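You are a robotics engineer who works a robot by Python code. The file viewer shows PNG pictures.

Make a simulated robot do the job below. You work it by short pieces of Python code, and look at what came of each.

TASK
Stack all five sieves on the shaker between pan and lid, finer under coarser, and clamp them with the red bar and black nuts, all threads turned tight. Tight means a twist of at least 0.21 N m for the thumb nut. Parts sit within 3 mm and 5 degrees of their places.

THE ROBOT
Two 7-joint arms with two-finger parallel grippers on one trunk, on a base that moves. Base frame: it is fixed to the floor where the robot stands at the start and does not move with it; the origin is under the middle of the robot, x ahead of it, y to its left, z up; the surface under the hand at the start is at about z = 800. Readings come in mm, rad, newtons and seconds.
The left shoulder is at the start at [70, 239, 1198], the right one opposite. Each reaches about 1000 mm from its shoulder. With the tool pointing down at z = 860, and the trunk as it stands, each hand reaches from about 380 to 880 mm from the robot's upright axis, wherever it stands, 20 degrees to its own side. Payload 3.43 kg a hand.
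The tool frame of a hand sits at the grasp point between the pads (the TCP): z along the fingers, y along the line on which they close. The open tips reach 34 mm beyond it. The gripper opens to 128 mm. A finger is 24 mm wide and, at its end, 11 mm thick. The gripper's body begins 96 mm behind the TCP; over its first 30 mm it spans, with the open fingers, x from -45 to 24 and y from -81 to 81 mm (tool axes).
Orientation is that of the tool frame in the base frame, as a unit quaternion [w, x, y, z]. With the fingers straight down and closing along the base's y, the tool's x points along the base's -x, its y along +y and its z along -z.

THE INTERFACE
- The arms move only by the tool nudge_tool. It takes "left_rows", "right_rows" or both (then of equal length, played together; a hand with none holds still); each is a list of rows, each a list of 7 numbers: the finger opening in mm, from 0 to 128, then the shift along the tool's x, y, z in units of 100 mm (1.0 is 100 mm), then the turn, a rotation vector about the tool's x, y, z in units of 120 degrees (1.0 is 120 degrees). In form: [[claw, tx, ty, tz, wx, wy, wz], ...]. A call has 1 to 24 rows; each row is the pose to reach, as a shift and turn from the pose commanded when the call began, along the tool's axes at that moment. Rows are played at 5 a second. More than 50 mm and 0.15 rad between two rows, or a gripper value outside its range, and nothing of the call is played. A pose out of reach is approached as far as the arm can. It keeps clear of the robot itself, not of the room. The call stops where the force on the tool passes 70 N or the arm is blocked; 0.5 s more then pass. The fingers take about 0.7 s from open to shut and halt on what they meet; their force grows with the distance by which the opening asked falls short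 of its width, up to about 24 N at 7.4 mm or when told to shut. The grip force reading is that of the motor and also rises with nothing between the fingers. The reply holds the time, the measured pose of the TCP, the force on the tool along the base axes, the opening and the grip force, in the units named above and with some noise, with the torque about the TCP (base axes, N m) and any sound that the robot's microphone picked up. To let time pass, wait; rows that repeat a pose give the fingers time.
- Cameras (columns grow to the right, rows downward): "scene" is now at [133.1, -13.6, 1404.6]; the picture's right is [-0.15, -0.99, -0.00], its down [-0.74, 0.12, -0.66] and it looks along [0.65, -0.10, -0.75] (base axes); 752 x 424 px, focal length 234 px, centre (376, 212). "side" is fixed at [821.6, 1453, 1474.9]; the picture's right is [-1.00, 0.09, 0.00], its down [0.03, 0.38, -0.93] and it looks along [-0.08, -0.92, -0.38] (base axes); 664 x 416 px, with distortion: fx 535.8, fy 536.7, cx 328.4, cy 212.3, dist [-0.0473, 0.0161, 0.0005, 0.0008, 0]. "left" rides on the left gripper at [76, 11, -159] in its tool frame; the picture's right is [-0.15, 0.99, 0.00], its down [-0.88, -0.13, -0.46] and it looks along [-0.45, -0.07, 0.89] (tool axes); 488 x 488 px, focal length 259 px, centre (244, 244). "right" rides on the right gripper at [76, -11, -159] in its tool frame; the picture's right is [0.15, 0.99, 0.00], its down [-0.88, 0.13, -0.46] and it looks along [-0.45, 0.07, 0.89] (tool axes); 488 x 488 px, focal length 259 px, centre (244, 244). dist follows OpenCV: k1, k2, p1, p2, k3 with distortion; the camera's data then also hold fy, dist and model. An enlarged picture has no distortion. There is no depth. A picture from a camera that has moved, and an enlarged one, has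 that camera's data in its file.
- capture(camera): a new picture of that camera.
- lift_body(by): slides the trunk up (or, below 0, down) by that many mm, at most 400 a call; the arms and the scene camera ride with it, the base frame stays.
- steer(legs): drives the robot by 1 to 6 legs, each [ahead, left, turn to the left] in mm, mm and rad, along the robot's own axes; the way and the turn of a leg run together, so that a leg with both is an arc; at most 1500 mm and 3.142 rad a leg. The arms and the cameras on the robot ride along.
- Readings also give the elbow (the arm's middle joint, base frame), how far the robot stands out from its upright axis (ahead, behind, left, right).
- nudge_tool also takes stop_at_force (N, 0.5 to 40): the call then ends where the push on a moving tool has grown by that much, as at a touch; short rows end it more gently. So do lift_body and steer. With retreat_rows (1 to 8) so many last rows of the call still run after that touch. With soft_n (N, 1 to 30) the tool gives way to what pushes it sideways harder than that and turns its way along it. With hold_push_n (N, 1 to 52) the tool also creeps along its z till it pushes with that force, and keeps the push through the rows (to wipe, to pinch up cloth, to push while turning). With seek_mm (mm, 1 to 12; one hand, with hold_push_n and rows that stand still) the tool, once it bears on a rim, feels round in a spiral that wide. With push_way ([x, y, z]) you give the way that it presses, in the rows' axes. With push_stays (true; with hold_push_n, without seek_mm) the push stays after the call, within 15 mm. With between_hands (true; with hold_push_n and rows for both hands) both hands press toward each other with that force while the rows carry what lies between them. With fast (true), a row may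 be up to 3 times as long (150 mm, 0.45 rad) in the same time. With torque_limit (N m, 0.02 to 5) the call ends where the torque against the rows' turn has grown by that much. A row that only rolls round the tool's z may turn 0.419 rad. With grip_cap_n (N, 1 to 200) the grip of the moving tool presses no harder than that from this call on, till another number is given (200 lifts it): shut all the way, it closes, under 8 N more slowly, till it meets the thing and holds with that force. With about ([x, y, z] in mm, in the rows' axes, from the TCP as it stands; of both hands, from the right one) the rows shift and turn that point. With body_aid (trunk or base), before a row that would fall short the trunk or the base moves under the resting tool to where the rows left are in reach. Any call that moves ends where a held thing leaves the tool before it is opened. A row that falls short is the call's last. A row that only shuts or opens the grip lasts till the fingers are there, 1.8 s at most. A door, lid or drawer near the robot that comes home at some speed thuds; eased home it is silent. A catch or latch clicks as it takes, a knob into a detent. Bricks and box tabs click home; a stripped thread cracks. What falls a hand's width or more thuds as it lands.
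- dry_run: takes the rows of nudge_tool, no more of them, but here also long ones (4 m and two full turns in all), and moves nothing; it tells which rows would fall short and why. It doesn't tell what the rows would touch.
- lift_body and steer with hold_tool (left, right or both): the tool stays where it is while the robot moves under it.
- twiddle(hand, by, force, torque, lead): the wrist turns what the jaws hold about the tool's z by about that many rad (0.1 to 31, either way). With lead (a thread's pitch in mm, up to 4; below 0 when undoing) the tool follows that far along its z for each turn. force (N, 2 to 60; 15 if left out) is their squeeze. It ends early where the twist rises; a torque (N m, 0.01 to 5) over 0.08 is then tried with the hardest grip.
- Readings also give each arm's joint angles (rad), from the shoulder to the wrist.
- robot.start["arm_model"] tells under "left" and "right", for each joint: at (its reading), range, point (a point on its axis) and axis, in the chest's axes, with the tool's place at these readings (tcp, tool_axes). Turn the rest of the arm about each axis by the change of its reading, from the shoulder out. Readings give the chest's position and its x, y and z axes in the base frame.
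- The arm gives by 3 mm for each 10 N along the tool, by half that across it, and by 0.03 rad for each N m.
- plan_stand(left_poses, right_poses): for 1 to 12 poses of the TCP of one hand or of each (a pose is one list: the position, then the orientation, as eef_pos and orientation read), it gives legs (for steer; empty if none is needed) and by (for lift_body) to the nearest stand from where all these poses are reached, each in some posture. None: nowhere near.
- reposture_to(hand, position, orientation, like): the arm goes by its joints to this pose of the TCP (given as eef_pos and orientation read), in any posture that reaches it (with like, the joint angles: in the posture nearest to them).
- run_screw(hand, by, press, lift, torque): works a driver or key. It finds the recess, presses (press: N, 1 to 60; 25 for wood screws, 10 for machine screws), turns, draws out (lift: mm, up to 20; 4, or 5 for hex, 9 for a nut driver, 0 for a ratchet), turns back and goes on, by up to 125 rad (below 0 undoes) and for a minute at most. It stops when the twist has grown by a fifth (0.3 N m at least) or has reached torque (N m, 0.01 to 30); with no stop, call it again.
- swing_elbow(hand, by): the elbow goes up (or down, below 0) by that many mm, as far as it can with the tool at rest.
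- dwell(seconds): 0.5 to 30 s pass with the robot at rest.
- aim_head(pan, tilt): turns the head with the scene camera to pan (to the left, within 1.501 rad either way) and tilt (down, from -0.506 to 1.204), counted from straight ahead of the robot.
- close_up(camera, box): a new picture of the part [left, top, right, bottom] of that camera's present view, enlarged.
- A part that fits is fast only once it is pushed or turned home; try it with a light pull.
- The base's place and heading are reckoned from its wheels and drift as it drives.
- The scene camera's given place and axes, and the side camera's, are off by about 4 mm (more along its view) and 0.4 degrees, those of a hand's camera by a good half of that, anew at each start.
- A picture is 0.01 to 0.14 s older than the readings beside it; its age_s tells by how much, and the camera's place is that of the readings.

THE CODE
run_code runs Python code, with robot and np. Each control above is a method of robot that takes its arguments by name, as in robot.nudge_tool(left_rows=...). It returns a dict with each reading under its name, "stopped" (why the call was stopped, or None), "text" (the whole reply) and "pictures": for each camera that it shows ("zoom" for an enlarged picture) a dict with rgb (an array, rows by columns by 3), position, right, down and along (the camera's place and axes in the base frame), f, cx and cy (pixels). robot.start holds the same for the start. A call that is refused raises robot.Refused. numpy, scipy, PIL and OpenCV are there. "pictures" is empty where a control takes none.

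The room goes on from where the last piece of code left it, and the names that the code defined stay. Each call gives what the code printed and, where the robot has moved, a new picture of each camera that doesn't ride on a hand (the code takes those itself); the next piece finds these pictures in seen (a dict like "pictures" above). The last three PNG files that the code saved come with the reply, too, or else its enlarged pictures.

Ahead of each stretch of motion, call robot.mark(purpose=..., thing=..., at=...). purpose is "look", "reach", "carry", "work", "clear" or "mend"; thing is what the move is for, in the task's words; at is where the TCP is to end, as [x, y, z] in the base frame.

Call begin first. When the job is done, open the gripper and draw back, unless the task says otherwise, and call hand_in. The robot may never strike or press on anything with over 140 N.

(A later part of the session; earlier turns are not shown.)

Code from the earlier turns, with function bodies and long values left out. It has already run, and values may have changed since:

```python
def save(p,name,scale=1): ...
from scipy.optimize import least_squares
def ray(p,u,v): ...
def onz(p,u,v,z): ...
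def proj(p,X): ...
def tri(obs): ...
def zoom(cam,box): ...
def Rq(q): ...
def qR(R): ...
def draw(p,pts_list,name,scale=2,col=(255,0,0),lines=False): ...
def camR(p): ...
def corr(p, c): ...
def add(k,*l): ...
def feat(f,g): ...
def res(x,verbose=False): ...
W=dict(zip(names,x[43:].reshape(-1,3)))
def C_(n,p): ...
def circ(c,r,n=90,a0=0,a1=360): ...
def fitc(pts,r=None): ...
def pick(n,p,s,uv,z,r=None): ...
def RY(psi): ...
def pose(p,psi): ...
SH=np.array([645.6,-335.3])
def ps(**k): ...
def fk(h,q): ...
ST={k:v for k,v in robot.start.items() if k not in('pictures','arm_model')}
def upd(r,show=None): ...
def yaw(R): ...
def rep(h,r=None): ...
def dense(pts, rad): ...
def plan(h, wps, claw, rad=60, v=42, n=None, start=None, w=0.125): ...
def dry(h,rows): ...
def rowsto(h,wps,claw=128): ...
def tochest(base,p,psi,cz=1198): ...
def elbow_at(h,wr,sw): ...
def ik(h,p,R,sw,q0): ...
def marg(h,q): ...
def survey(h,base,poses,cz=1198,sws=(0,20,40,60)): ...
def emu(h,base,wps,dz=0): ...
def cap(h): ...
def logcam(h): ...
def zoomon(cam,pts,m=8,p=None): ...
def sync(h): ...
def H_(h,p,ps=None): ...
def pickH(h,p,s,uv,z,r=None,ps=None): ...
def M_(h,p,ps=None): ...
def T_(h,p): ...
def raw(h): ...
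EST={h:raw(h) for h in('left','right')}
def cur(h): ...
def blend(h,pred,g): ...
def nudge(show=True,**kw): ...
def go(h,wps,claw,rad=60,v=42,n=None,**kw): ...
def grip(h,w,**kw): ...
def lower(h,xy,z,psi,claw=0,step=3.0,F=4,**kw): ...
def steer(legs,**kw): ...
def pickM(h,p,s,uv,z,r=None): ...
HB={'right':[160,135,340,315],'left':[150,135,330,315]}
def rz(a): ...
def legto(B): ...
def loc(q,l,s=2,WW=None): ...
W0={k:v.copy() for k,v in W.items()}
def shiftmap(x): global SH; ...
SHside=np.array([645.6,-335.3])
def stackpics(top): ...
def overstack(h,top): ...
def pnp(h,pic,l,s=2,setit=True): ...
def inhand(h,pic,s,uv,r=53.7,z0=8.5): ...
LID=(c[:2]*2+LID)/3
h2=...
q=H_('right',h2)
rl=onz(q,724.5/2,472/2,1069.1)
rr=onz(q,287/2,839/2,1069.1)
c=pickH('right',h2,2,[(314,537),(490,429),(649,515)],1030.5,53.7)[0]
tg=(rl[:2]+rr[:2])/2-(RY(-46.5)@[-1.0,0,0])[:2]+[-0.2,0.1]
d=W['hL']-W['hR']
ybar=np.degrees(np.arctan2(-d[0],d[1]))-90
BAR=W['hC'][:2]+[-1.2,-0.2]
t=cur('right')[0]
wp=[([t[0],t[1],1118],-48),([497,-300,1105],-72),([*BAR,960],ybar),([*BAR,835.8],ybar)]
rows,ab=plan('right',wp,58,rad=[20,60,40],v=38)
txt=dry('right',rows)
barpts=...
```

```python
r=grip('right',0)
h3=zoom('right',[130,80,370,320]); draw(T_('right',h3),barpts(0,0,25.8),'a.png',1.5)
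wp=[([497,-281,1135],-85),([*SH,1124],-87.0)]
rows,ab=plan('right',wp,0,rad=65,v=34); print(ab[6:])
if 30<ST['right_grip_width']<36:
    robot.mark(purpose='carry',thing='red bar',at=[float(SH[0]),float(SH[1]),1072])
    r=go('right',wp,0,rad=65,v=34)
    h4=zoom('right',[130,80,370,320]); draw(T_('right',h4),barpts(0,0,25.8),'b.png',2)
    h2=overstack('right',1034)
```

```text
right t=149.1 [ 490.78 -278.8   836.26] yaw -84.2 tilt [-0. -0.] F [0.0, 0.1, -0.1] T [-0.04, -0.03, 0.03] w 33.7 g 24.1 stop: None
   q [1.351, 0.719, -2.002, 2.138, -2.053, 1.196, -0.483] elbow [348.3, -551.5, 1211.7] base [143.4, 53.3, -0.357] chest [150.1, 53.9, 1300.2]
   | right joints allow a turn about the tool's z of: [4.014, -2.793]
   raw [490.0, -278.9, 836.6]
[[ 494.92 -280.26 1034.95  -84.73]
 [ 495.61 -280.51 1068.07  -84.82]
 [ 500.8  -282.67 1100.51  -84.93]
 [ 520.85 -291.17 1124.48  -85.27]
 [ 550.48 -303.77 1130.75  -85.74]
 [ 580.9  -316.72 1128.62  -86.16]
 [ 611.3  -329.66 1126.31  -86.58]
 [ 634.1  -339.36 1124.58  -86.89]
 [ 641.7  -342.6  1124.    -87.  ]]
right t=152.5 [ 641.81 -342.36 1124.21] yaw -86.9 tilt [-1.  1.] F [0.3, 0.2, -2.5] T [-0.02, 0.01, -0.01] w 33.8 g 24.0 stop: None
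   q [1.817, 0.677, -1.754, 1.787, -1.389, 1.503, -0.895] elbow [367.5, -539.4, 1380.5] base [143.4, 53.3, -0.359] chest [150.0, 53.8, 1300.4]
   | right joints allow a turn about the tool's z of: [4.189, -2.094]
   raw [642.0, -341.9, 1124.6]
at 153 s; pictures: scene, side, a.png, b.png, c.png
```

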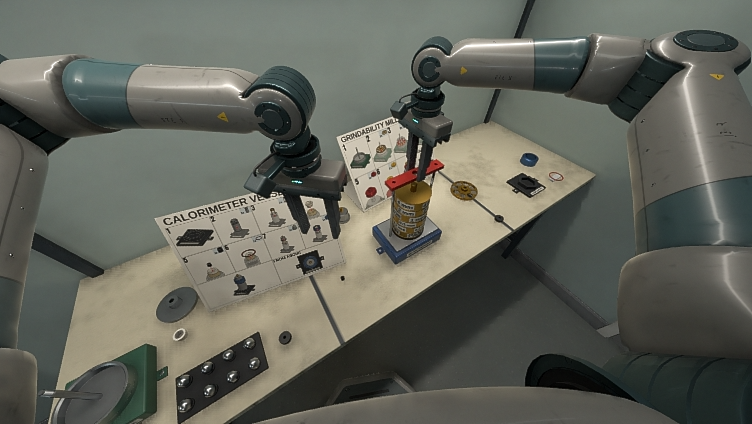

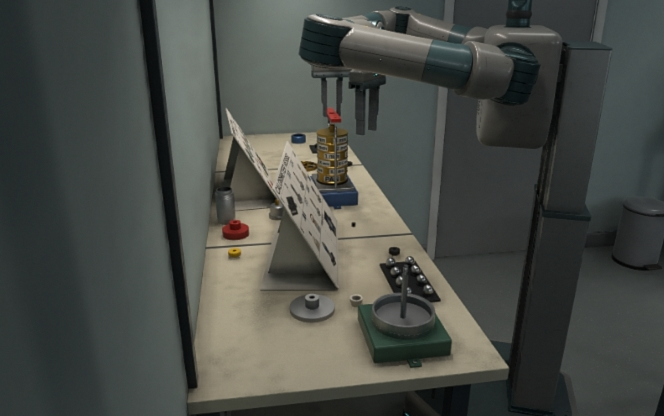

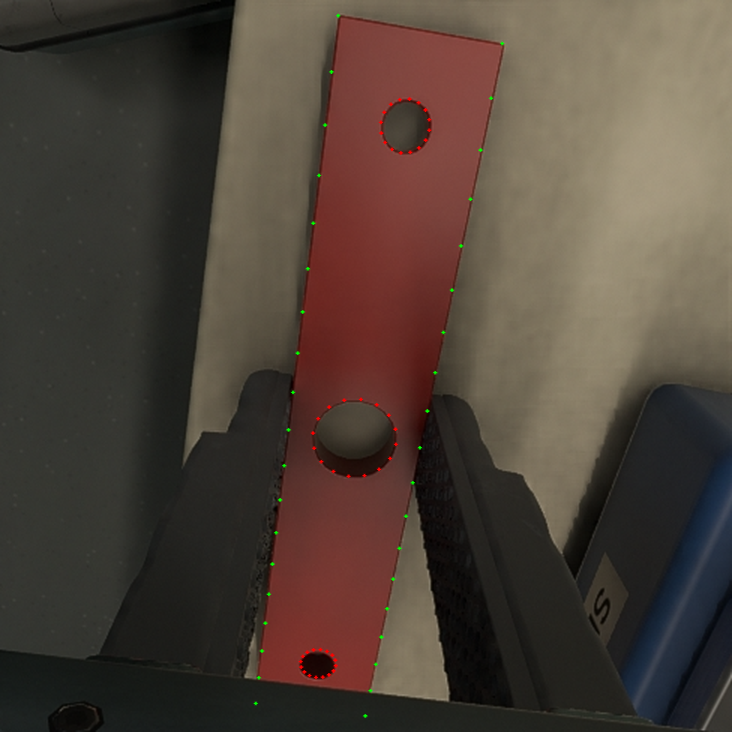

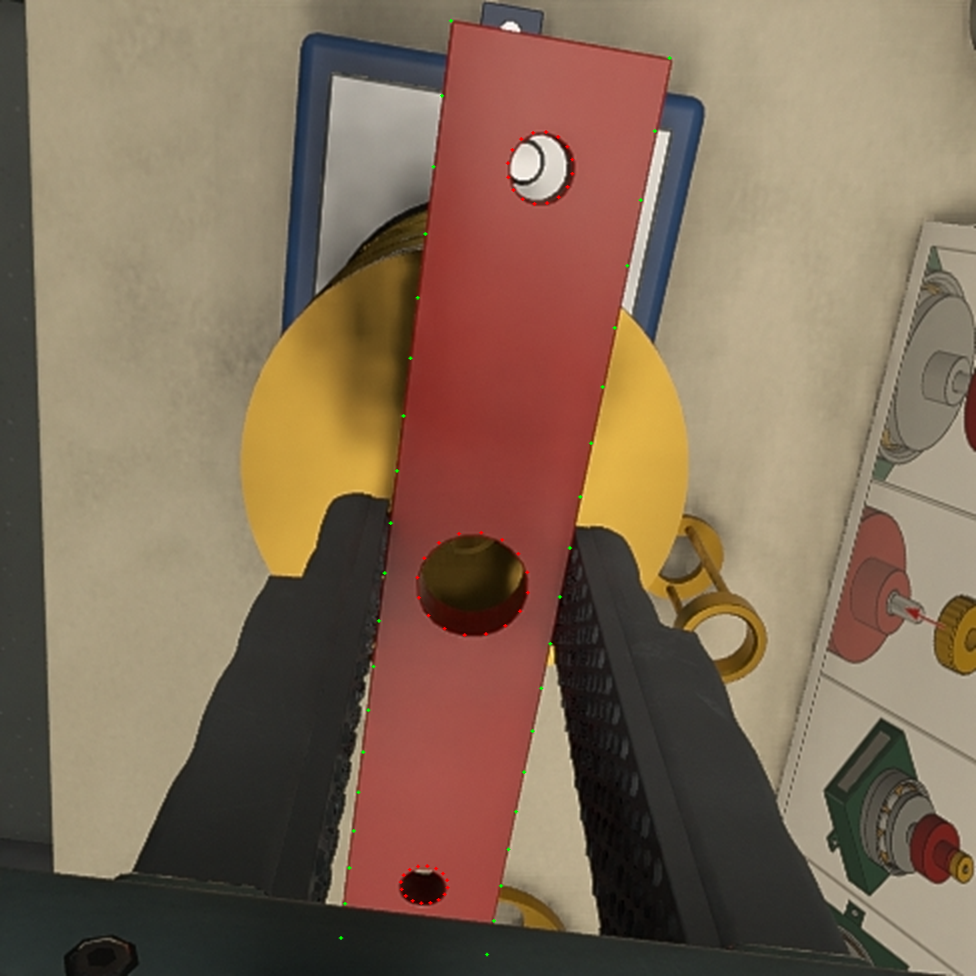

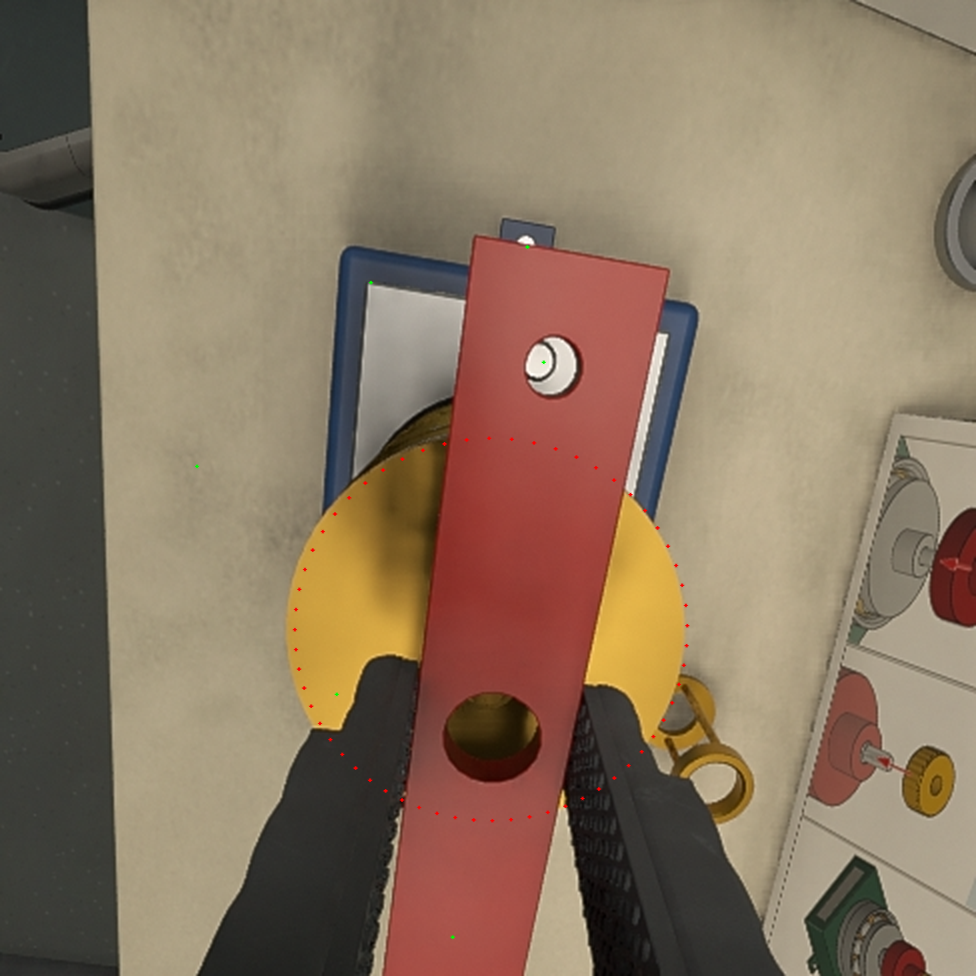

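```python
h5=zoom('right',[243,101,283,141]); save(h5,'a.png',1.5)
t,R=cur('right')
s2=zoomon('side',np.vstack([circ([*SHside,1040],75),circ([*SHside,1105],75)]),m=4); save(s2,'b.png',2)
q=T_('right',h4); zt=t[2]-1069.1
print('rodL in tool',onz(q,524.5/2,162/2,zt),'hole',onz(q,542/2,168/2,25.8),onz(q,473/2,585/2,25.8),onz(q,423.5/2,887/2,25.8))
print('lid',fitc([onz(q,u/2,v/2,t[2]-1033.7) for u,v in [(240,460),(689,462),(271,575),(623,309),(650,592),(287,329)]]))
h6=zoom('right',[195,80,315,200]); save(h6,'c.png',2)
```

```text
rodL in tool [72.24 -1.07 55.11] hole [72.3   0.27 25.8 ] [ 0.02  0.04 25.8 ] [-72.83  -0.1   25.8 ]
lid (array([-1.02, -1.44, 54.86]), np.float64(0.17850086727420708))
at 153 s; pictures: a.png, b.png, c.png
```

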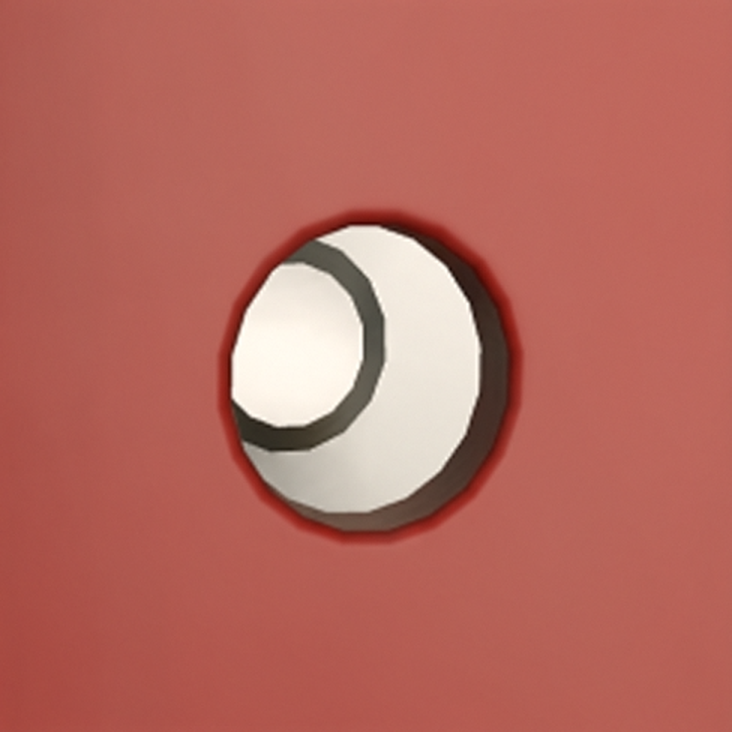

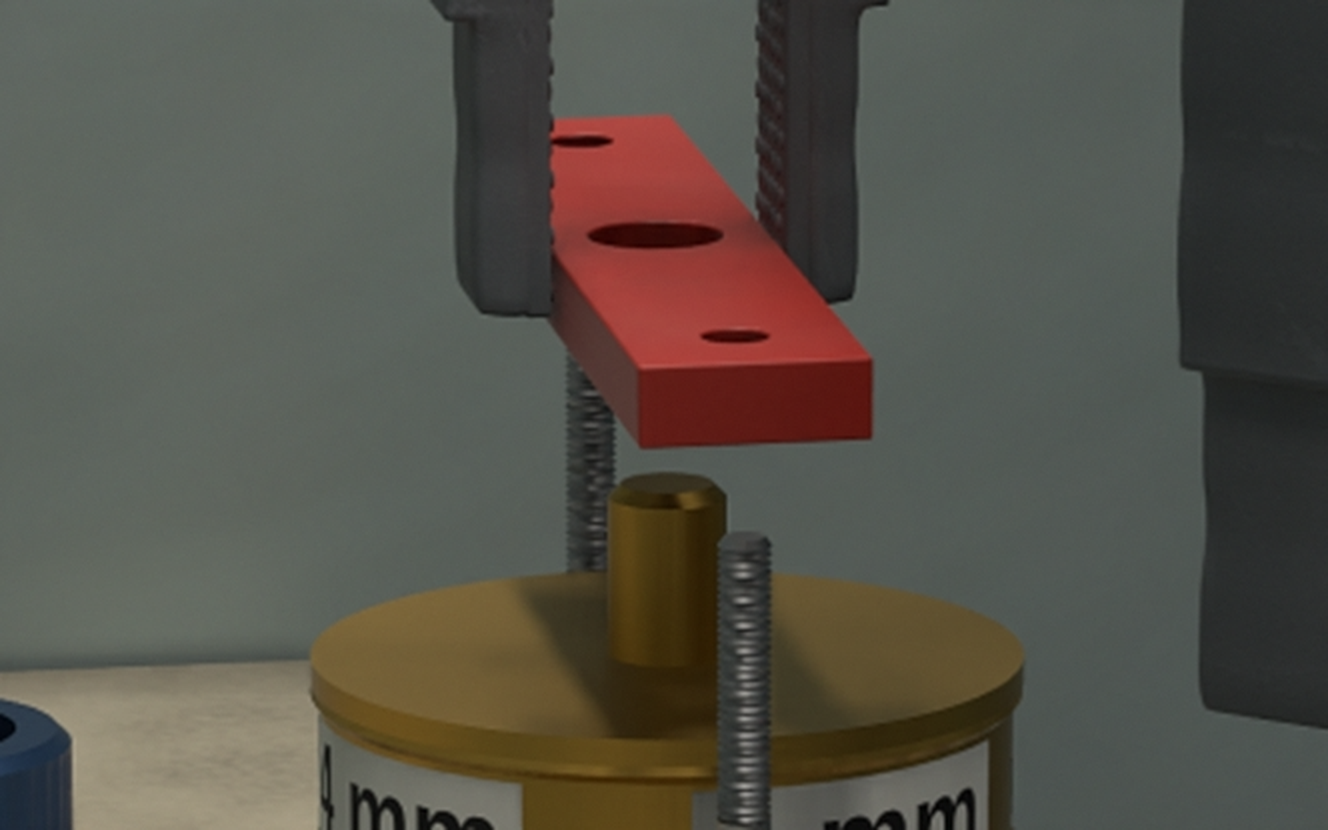

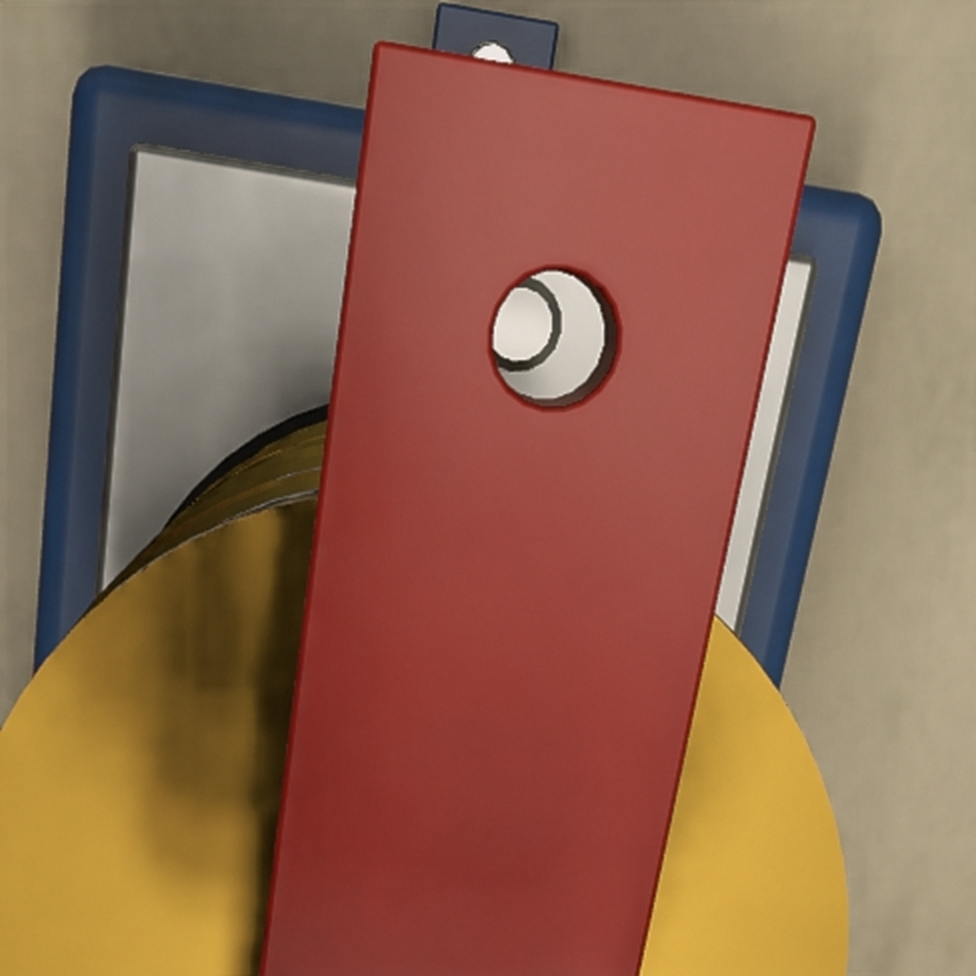

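```python
zs_=[3,7,11,14,17,20,23,26,29,32,36,40,44,47,50,53,56,58]
rows=[[0,-0.002*min(1,(i+1)/2),-0.015*min(1,(i+1)/2),z/100,0,0,0] for i,z in enumerate(zs_)]
r=nudge(right_rows=rows,stop_at_force=5)
s2=zoomon('side',np.vstack([circ([*SHside,1020],75),circ([*SHside,1095],75)]),m=4); save(s2,'a.png',1.5)
s3=zoomon('scene',np.vstack([circ([*SH,1020],90),circ([*SH,1085],90)]),m=4); save(s3,'b.png',1.5)
h4=zoom('right',[130,80,370,320]); draw(T_('right',h4),barpts(0,0,25.8),'c.png',1.5)
```

```text
right t=156.7 [ 640.8 -343.8 1071.4] yaw -86.8 tilt [-1.5  1.4] F [-0.7, -0.5, 0.1] T [0.01, -0.05, 0.01] w 33.8 g 24.0 stop: stopped in row 18 (right hand): the force on the tool changed by as much as was asked; the commanded pose now lies on the row's line, as far along as the tool got
   q [1.737, 0.682, -1.777, 1.805, -1.471, 1.44, -0.88] elbow [370.4, -543.4, 1351.6] base [143.4, 53.3, -0.357] chest [149.7, 54.1, 1300.3]
   | right joints allow a turn about the tool's z of: [3.84, -2.094]
   | stopped in row 18 (right hand): the force on the tool changed by as much as was asked; the commanded pose now lies on the row's line, as far along as the tool got
   raw [640.8, -343.8, 1071.4]
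at 157 s; pictures: scene, side, a.png, b.png, c.png
```

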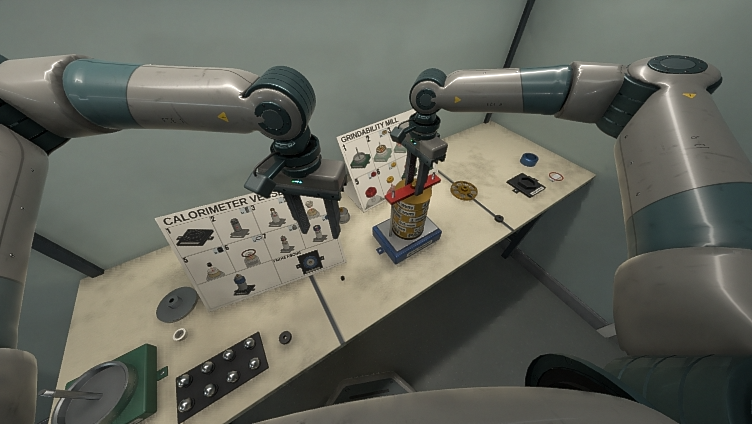

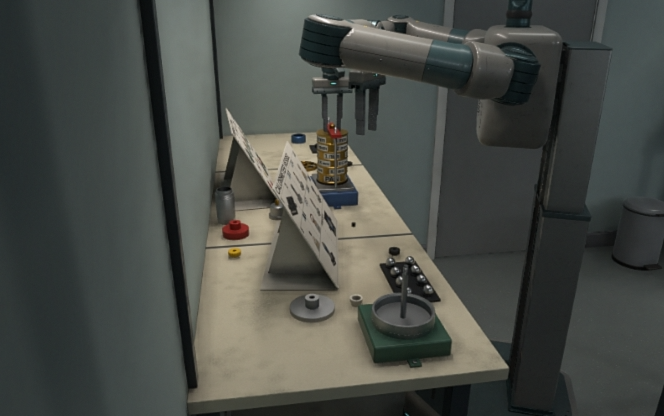

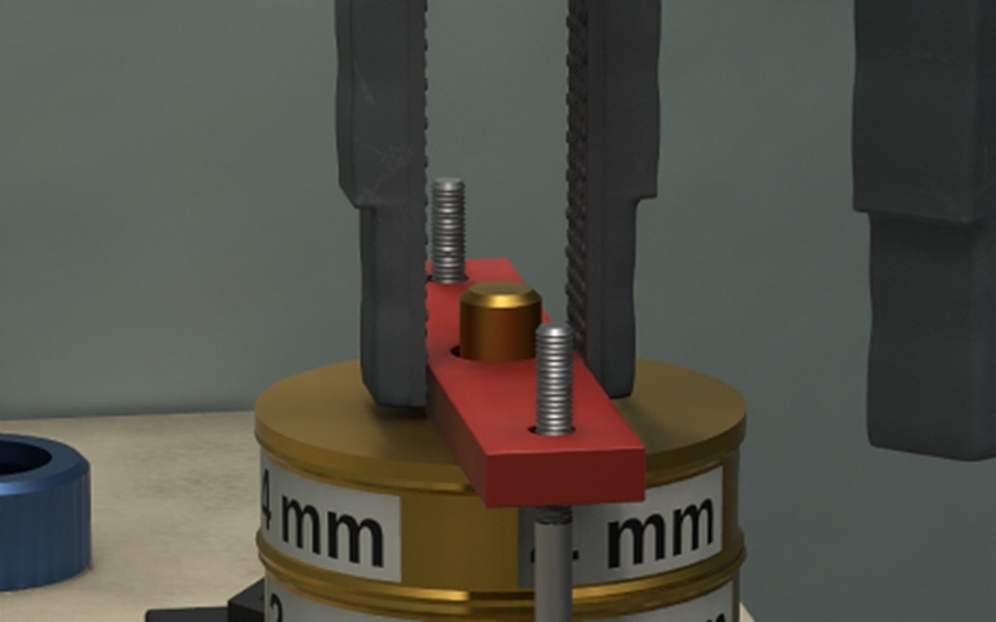

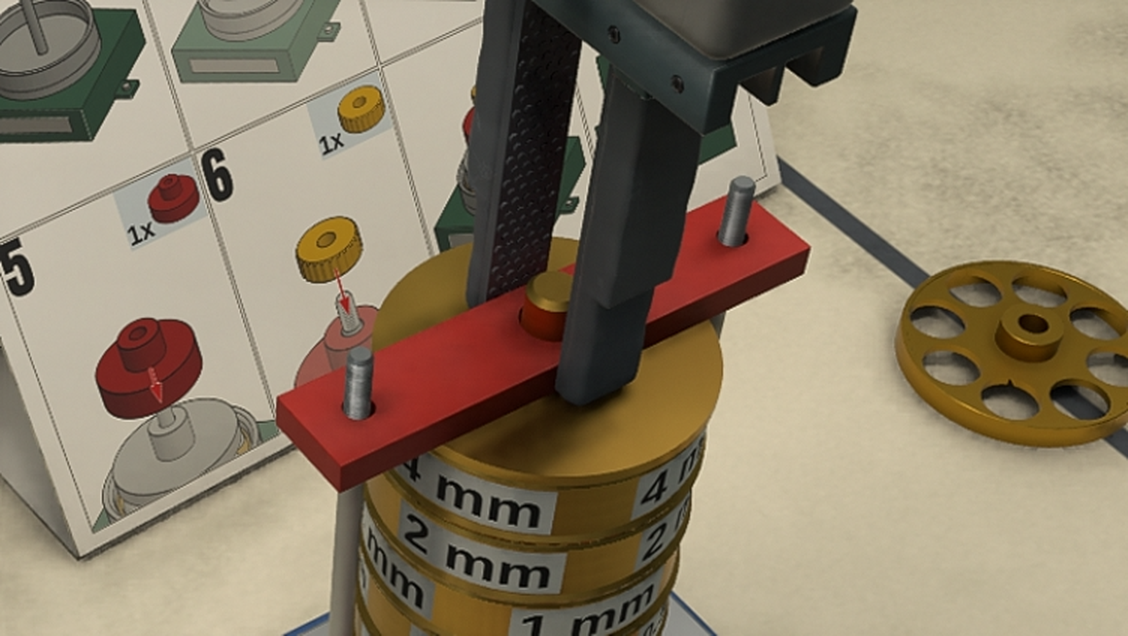

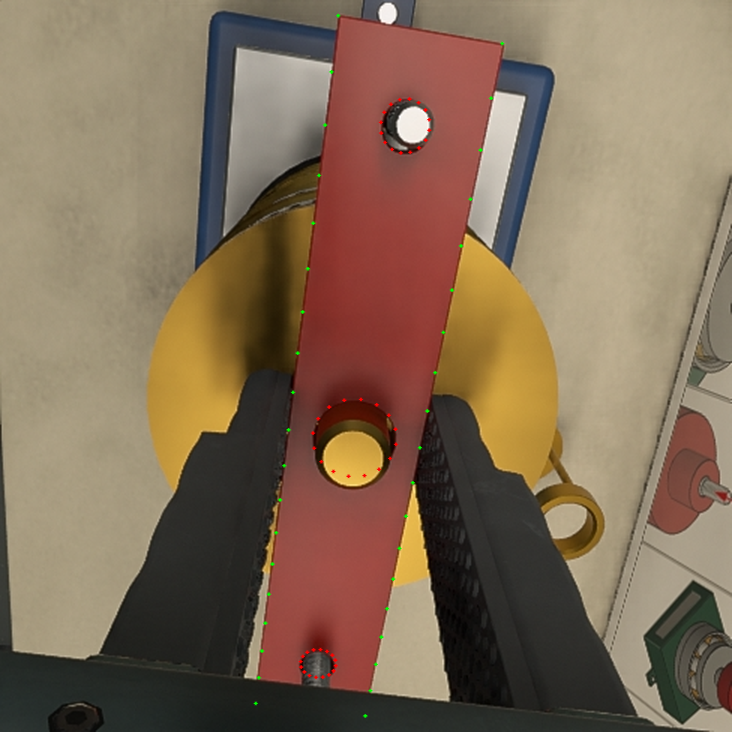

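```python
N2=W['nut2'][:2]+[-0.9,0.9]; print(N2)
t=cur('right')[0]
wp=[([t[0],t[1],1128],-87),([550,-640,1080],-48),([*N2,930],-42),([*N2,836.3],-42)]
rows,ab=plan('right',wp,56,rad=[20,90,40],v=40); txt=dry('right',rows); print(txt); print(ab)
RR=W['rodRtop'][:2].copy(); RL=W['rodLtop'][:2].copy(); print(RR,RL)
print(dry('right',rowsto('right',wp+[([*N2,1130],-40),([*RR,1122],10),([*RR,1084],10)],58)))
if 'every row' in txt:
    robot.mark(purpose='clear',thing='red bar',at=[float(t[0]),float(t[1]),1128])
    r=grip('right',56)
    robot.mark(purpose='reach',thing='black nut (right)',at=[float(N2[0]),float(N2[1]),836])
    r=go('right',wp,56,rad=[20,90,40],v=40)
    NB={'right':[207,180,287,260],'left':[203,178,283,258]}
    h3=zoom('right',NB['right']); draw(T_('right',h3),[circ([0,0,21.2],15.6,24),circ([0,0,21.2],4,12)],'a.png',1.5)
```

```text
[ 531.74 -699.79]
every row is in reach
[[ 640.8  -343.8  1080.88  -86.87]
 [ 640.79 -343.82 1109.33  -86.95]
 [ 633.85 -366.47 1124.33  -84.02]
 [ 622.87 -402.3  1118.52  -79.3 ]
 [ 611.88 -438.13 1112.71  -74.58]
 [ 600.9  -473.96 1106.91  -69.86]
 [ 589.91 -509.8  1101.1   -65.14]
 [ 578.93 -545.63 1095.29  -60.43]
 [ 568.05 -581.12 1087.68  -55.34]
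 [ 557.95 -614.1  1073.    -48.93]
 [ 549.3  -642.33 1049.87  -46.94]
 [ 542.84 -663.46 1019.19  -45.58]
 [ 538.37 -678.07  984.49  -44.18]
 [ 534.35 -691.25  949.18  -42.71]
 [ 532.09 -698.64  912.11  -42.  ]
 [ 531.74 -699.79  874.23  -42.  ]
 [ 531.74 -699.79  845.78  -42.  ]
 [ 531.74 -699.79  836.3   -42.  ]]
[ 645.56 -414.92] [ 637.95 -270.28]
every row is in reach
right t=157.2 [ 640.69 -343.31 1071.61] yaw -86.8 tilt [-1.5  1.4] F [-1.2, 0.2, -0.1] T [0.0, 0.03, 0.01] w 55.8 g 0.1 stop: None
   q [1.737, 0.682, -1.777, 1.806, -1.471, 1.44, -0.876] elbow [370.4, -543.4, 1351.6] base [143.5, 53.3, -0.359] chest [149.7, 54.0, 1300.4]
   | right joints allow a turn about the tool's z of: [3.84, -2.094]
   raw [640.5, -342.4, 1072.0]
right t=161.3 [ 531.62 -699.76  836.2 ] yaw -42.0 tilt [1.8 0.8] F [-0.7, 0.3, -0.4] T [0.01, 0.01, -0.02] w 55.8 g 0.0 stop: None
   q [1.316, 0.997, -1.81, 1.133, -1.501, 1.094, -2.63] elbow [240.8, -600.4, 1226.4] base [143.4, 53.3, -0.359] chest [150.1, 53.6, 1299.4]
   | right joints allow a turn about the tool's z of: [5.585, -0.349]
   raw [531.4, -699.7, 836.0]
at 161 s; pictures: scene, side, a.png
```

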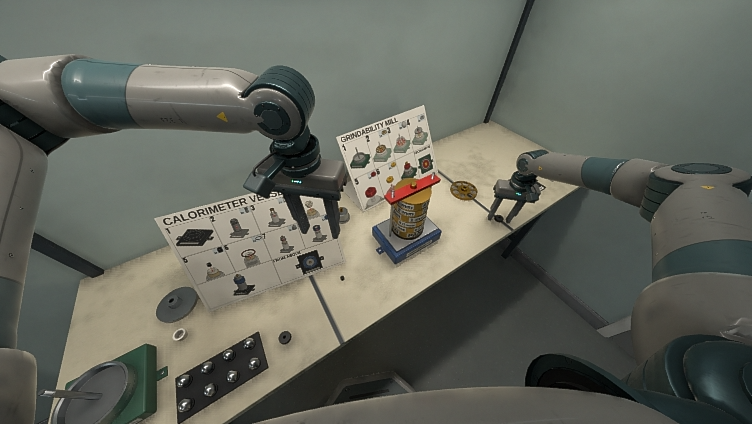

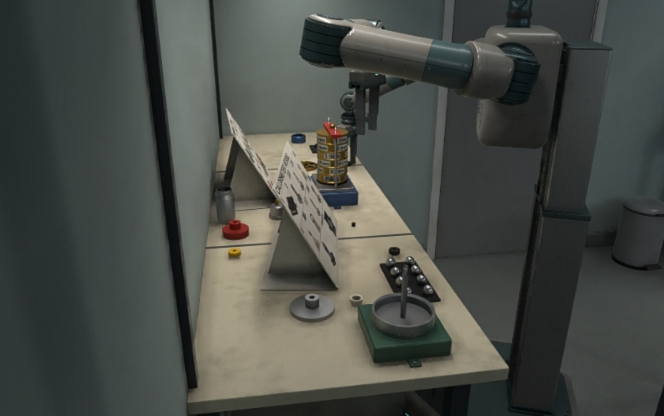

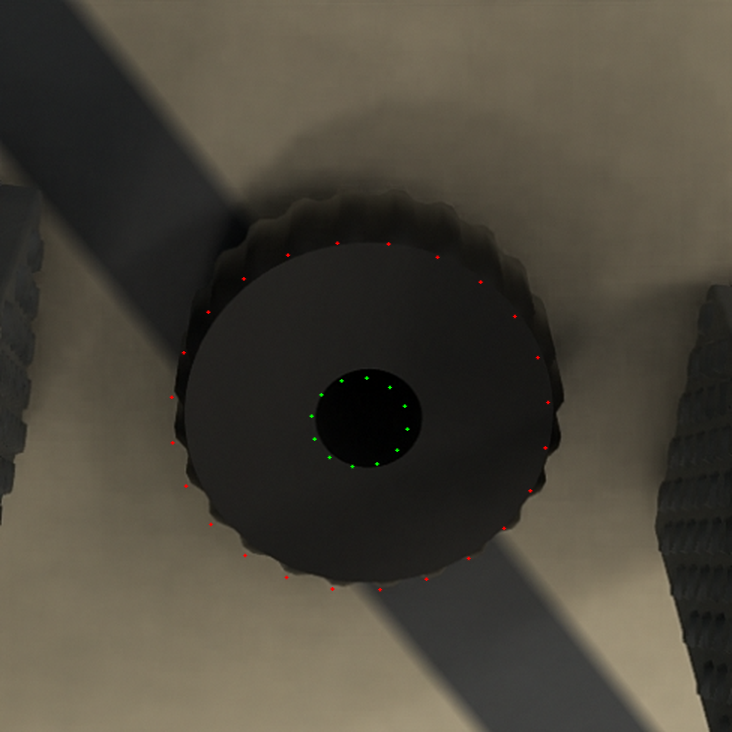

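```python
r=grip('right',0)
wp=[([*N2,890],-42),([600,-540,1135],-52),([*(RR+[-1.2,0]),1120],-60)]
rows,ab=plan('right',wp,0,rad=[25,70],v=38); print(ab[6:])
if 27<ST['right_grip_width']<34:
    robot.mark(purpose='carry',thing='black nut (right)',at=[float(RR[0]),float(RR[1]),1100])
    r=go('right',wp,0,rad=[25,70],v=38)
    h4=zoom('right',[170,90,370,290]); im=draw(T_('right',h4),[circ([0.4,0,21.2],15.6,24),circ([0.4,0,21.2],4.4,12)],None,2)
    draw(H_('right',h4),[np.array([W['rodLtop'],W['rodRtop'],W['pFR'],W['pFL']])],'c.png',2)
    RRs=W0['rodRtop'][:2]; RLs=W0['rodLtop'][:2]
    def nutpics(Ps,Pm,names=('a.png','b.png')):
        s2=zoomon('side',np.vstack([circ([*Ps,1035],30),circ([*Ps,1110],30)]),m=4); save(s2,names[0],1.5)
        s3=zoomon('scene',np.vstack([circ([*Pm,1040],30),circ([*Pm,1105],30)]),m=4); save(s3,names[1],1.5); return s2,s3
    s2,s3=nutpics(RRs,RR)
```

```text
right t=162.1 [ 532.   -699.74  836.51] yaw -42.0 tilt [1.8 0.3] F [0.0, -0.3, -0.5] T [0.01, 0.01, 0.02] w 30.2 g 24.6 stop: None
   q [1.318, 0.995, -1.812, 1.133, -1.506, 1.096, -2.627] elbow [240.3, -598.6, 1226.2] base [143.4, 53.3, -0.359] chest [150.1, 53.5, 1299.4]
   | right joints allow a turn about the tool's z of: [5.585, -0.349]
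   raw [532.7, -699.7, 837.1]
[[ 569.56 -611.26 1025.74  -47.54]
 [ 577.83 -591.9  1055.42  -48.75]
 [ 586.16 -572.34 1084.95  -49.98]
 [ 596.06 -547.87 1109.79  -51.65]
 [ 607.82 -517.02 1124.64  -53.53]
 [ 620.17 -483.09 1127.89  -55.64]
 [ 632.28 -449.   1124.09  -57.82]
 [ 641.34 -423.44 1121.02  -59.46]
 [ 644.36 -414.92 1120.    -60.  ]]
right t=165.6 [ 644.45 -414.63 1120.07] yaw -60.1 tilt [-0.4 -0.6] F [-0.6, 0.3, -0.9] T [-0.02, -0.02, 0.01] w 30.2 g 24.0 stop: None
   q [1.784, 0.761, -1.728, 1.688, -1.424, 1.545, -1.536] elbow [337.5, -560.0, 1364.2] base [143.4, 53.3, -0.359] chest [150.6, 53.6, 1298.5]
   | right joints allow a turn about the tool's z of: [4.538, -1.396]
   raw [644.6, -414.1, 1120.2]
at 166 s; pictures: scene, side, c.png, a.png, b.png
```

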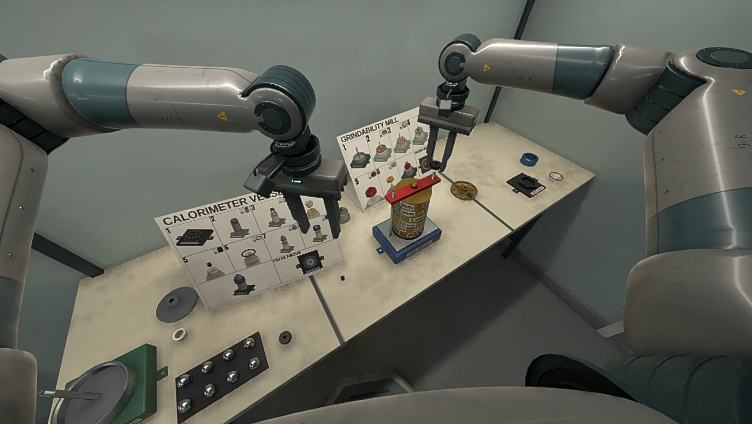

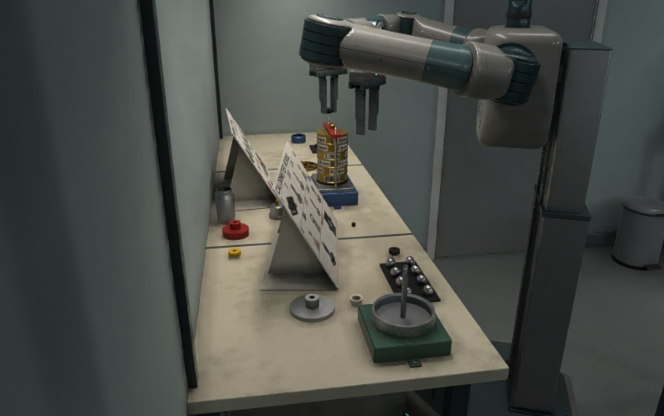

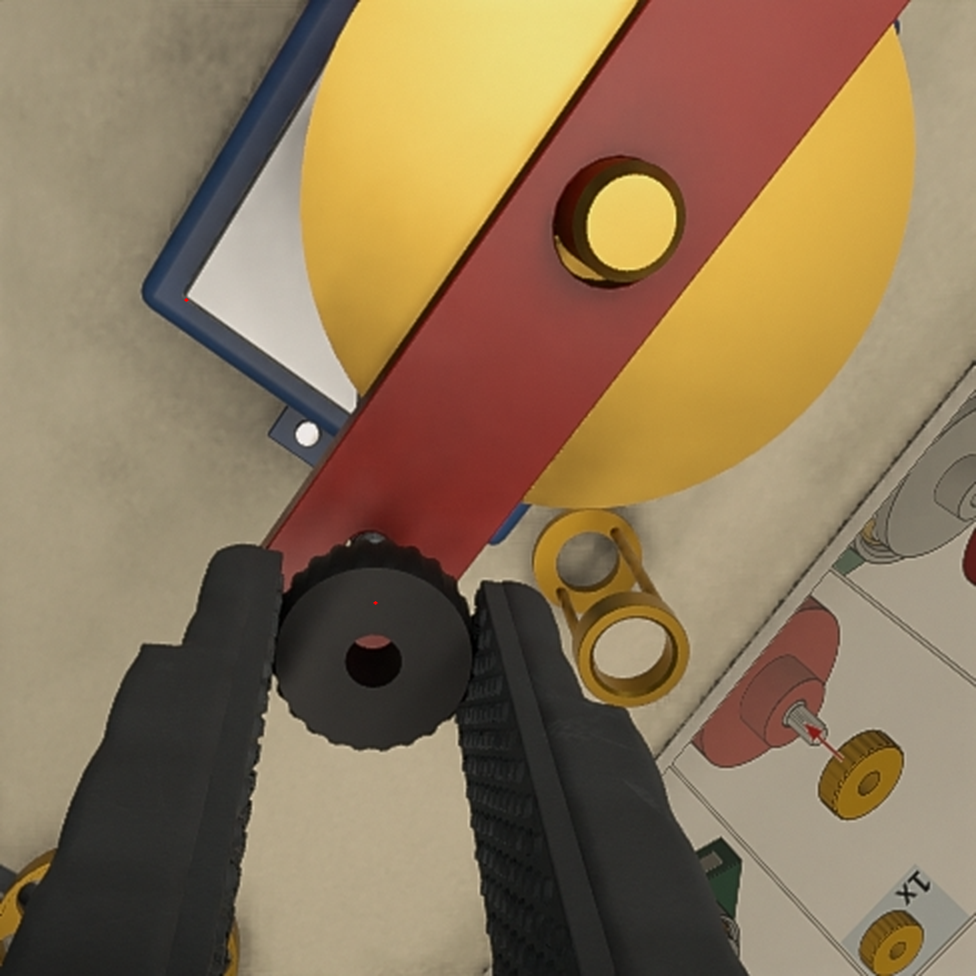

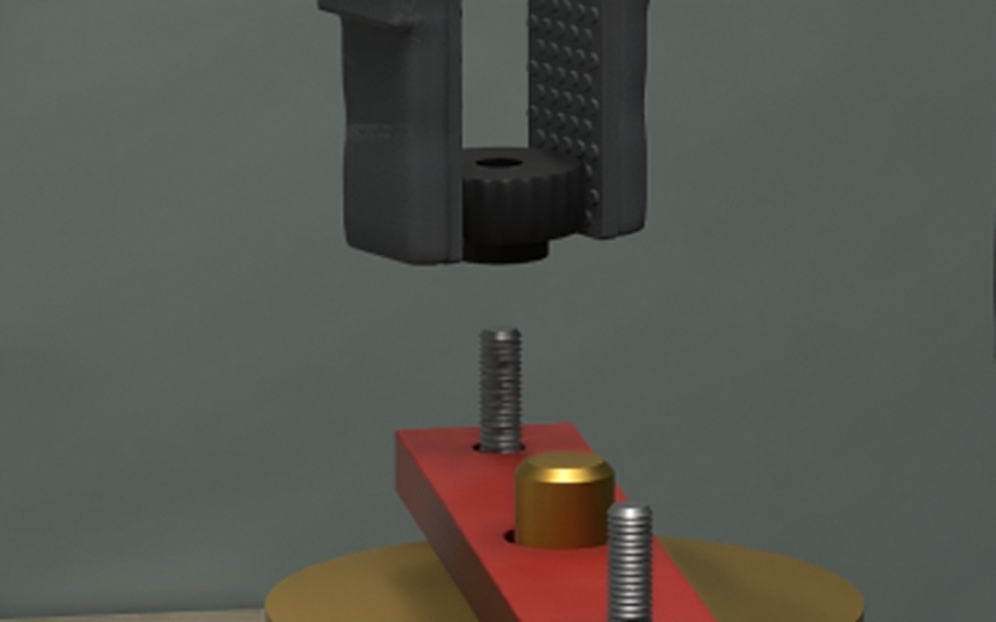

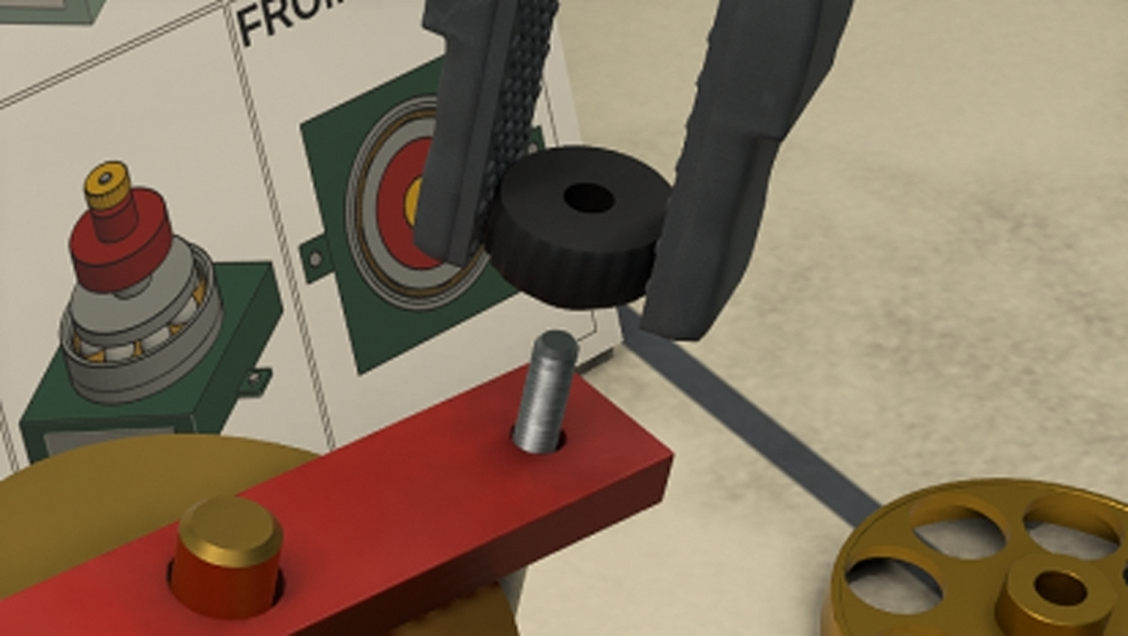

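```python
def nutoff(s2,s3,nut_side,rod_side,nut_sc,rod_sc,Ps,Pm,dz,s=1.5):
    a=C_('side',s2);b=C_('scene',s3); Ps=np.array([*Ps,1069.1]);Pm=np.array([*Pm,1069.1])
    def f(d):
        e1=proj(a,Ps+d)[0]-proj(a,Ps)[0]-(np.array(nut_side)-rod_side)/s
        e2=proj(b,Pm+d)[0]-proj(b,Pm)[0]-(np.array(nut_sc)-rod_sc)/s
        return np.concatenate([e1,e2])
    so=least_squares(f,[0,0,dz]); print('nut top - rod top',so.x,so.fun); return so.x
d=nutoff(s2,s3,(499,162),(501,331),(589,198),(556,343),RRs,RR,30)
q=T_('right',h4); print('nut in tool',onz(q,373.5/2,661/2,21.3)); print('knob',onz(H_('right',h4),632/2,222/2,1059.3))
```

```text
nut top - rod top [ 0.25 -0.06 31.5 ] [ 0.09  0.12 -0.01 -0.14]
nut in tool [ 0.6   0.08 21.3 ]
knob [ 639.91 -341.38 1059.3 ]
at 166 s; pictures: none, as the robot has not moved
```

```python
def slide(h,dxy,zs_,F=4):
    t,R=cur(h)
    rows=[[0,*map(float,R.T@np.array([dxy[0]*min(1,(i+1)/2),dxy[1]*min(1,(i+1)/2),-z])/100),0,0,0] for i,z in enumerate(zs_)]
    return nudge(**{h+'_rows':rows},stop_at_force=F)
r=slide('right',-d[:2],[3,6,9]+list(range(11,39,2)))
s2,s3=nutpics(RRs,RR)
```

```text
right t=169.3 [ 645.2 -414.7 1088.7] yaw -60.4 tilt [ 0.7 -2.7] F [0.3, -1.6, 1.1] T [-0.09, -0.03, -0.02] w 30.2 g 23.9 stop: stopped in row 16 (right hand): the force on the tool changed by as much as was asked; the commanded pose now lies on the row's line, as far along as the tool got
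   q [1.749, 0.764, -1.761, 1.7, -1.459, 1.489, -1.529] elbow [336.5, -563.1, 1352.3] base [143.5, 53.3, -0.357] chest [150.6, 53.1, 1298.9]
   | right joints allow a turn about the tool's z of: [4.538, -1.396]
   | stopped in row 16 (right hand): the force on the tool changed by as much as was asked; the commanded pose now lies on the row's line, as far along as the tool got
   raw [645.2, -414.7, 1088.7]
at 169 s; pictures: scene, side, a.png, b.png
```

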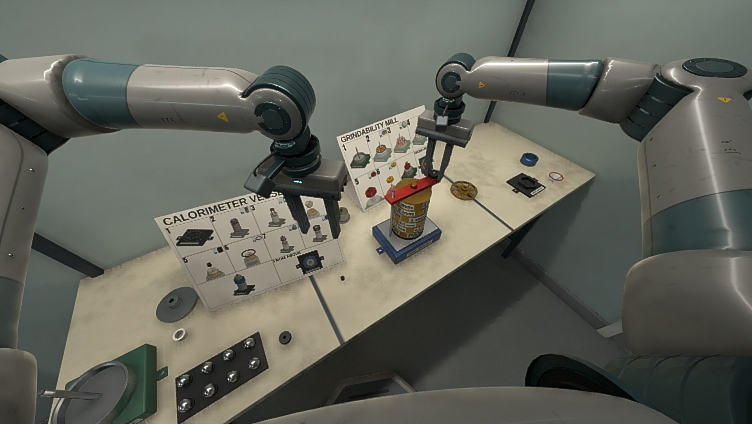

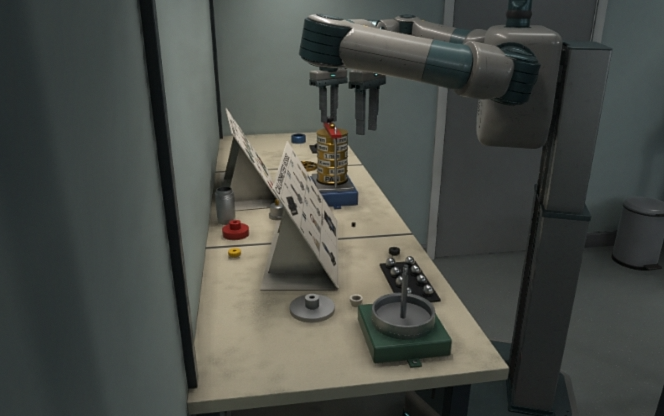

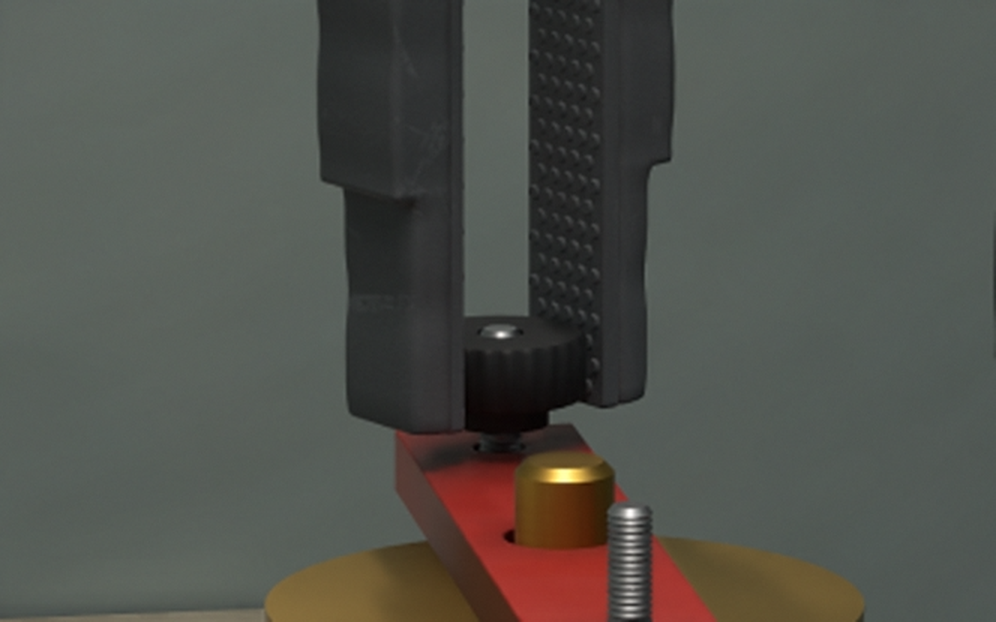

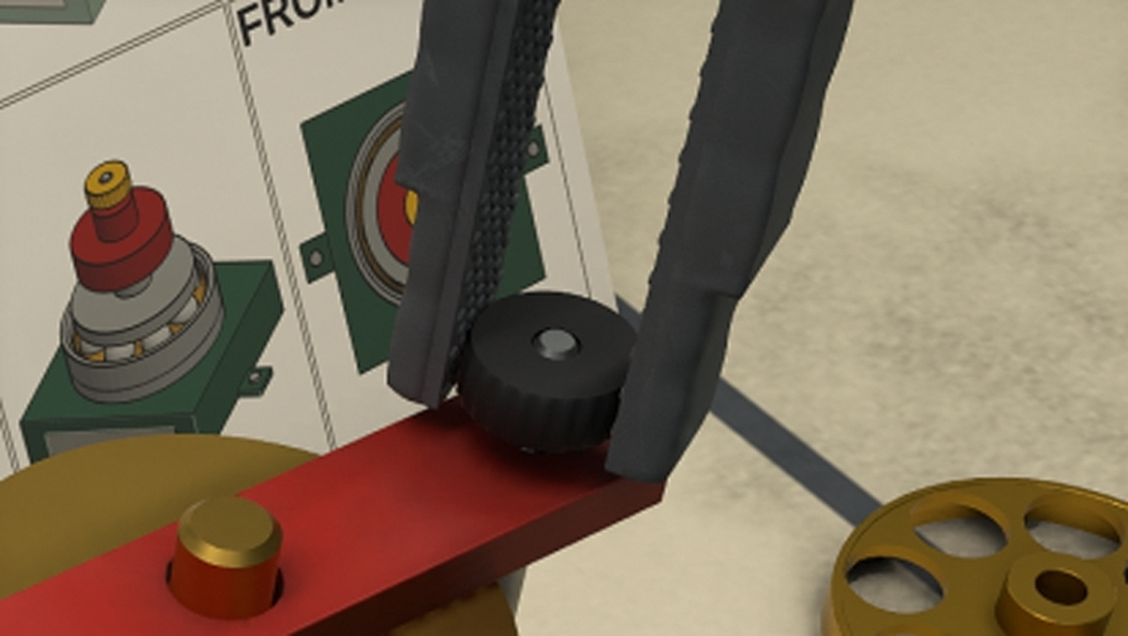

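```python
robot.mark(purpose='work',thing='black nut (right)',at=[float(RR[0]),float(RR[1]),1084])
def turnrows(ang,lead=0,claw=0,step=0.40):
    n=int(np.ceil(abs(ang)/step))+1; k=np.arange(n)+0.5; wt=np.minimum(1,np.minimum(k,n-k)); u=np.cumsum(wt)/wt.sum()*ang
    return [[claw,0,0,float(a/(2*np.pi)*lead/100),0,0,float(a/np.radians(120))] for a in u]
r=nudge(right_rows=turnrows(np.pi),hold_push_n=3,torque_limit=0.15,about=[0.3,0,0])
s2,s3=nutpics(RRs,RR)
```

```text
right t=172.2 [ 643.9 -414.  1087.6] yaw 120.0 tilt [-1.7  1. ] F [-3.5, 0.2, 3.5] T [0.05, 0.15, 0.03] w 30.2 g 23.9 stop: None
   q [1.761, 0.761, -1.784, 1.7, -1.445, 1.473, 1.609] elbow [337.3, -561.8, 1360.1] base [143.4, 53.3, -0.359] chest [149.4, 53.9, 1298.1]
   | right joints allow a turn about the tool's z of: [1.396, -4.538]
   raw [643.9, -414.0, 1087.6]
at 172 s; pictures: scene, side, a.png, b.png
```

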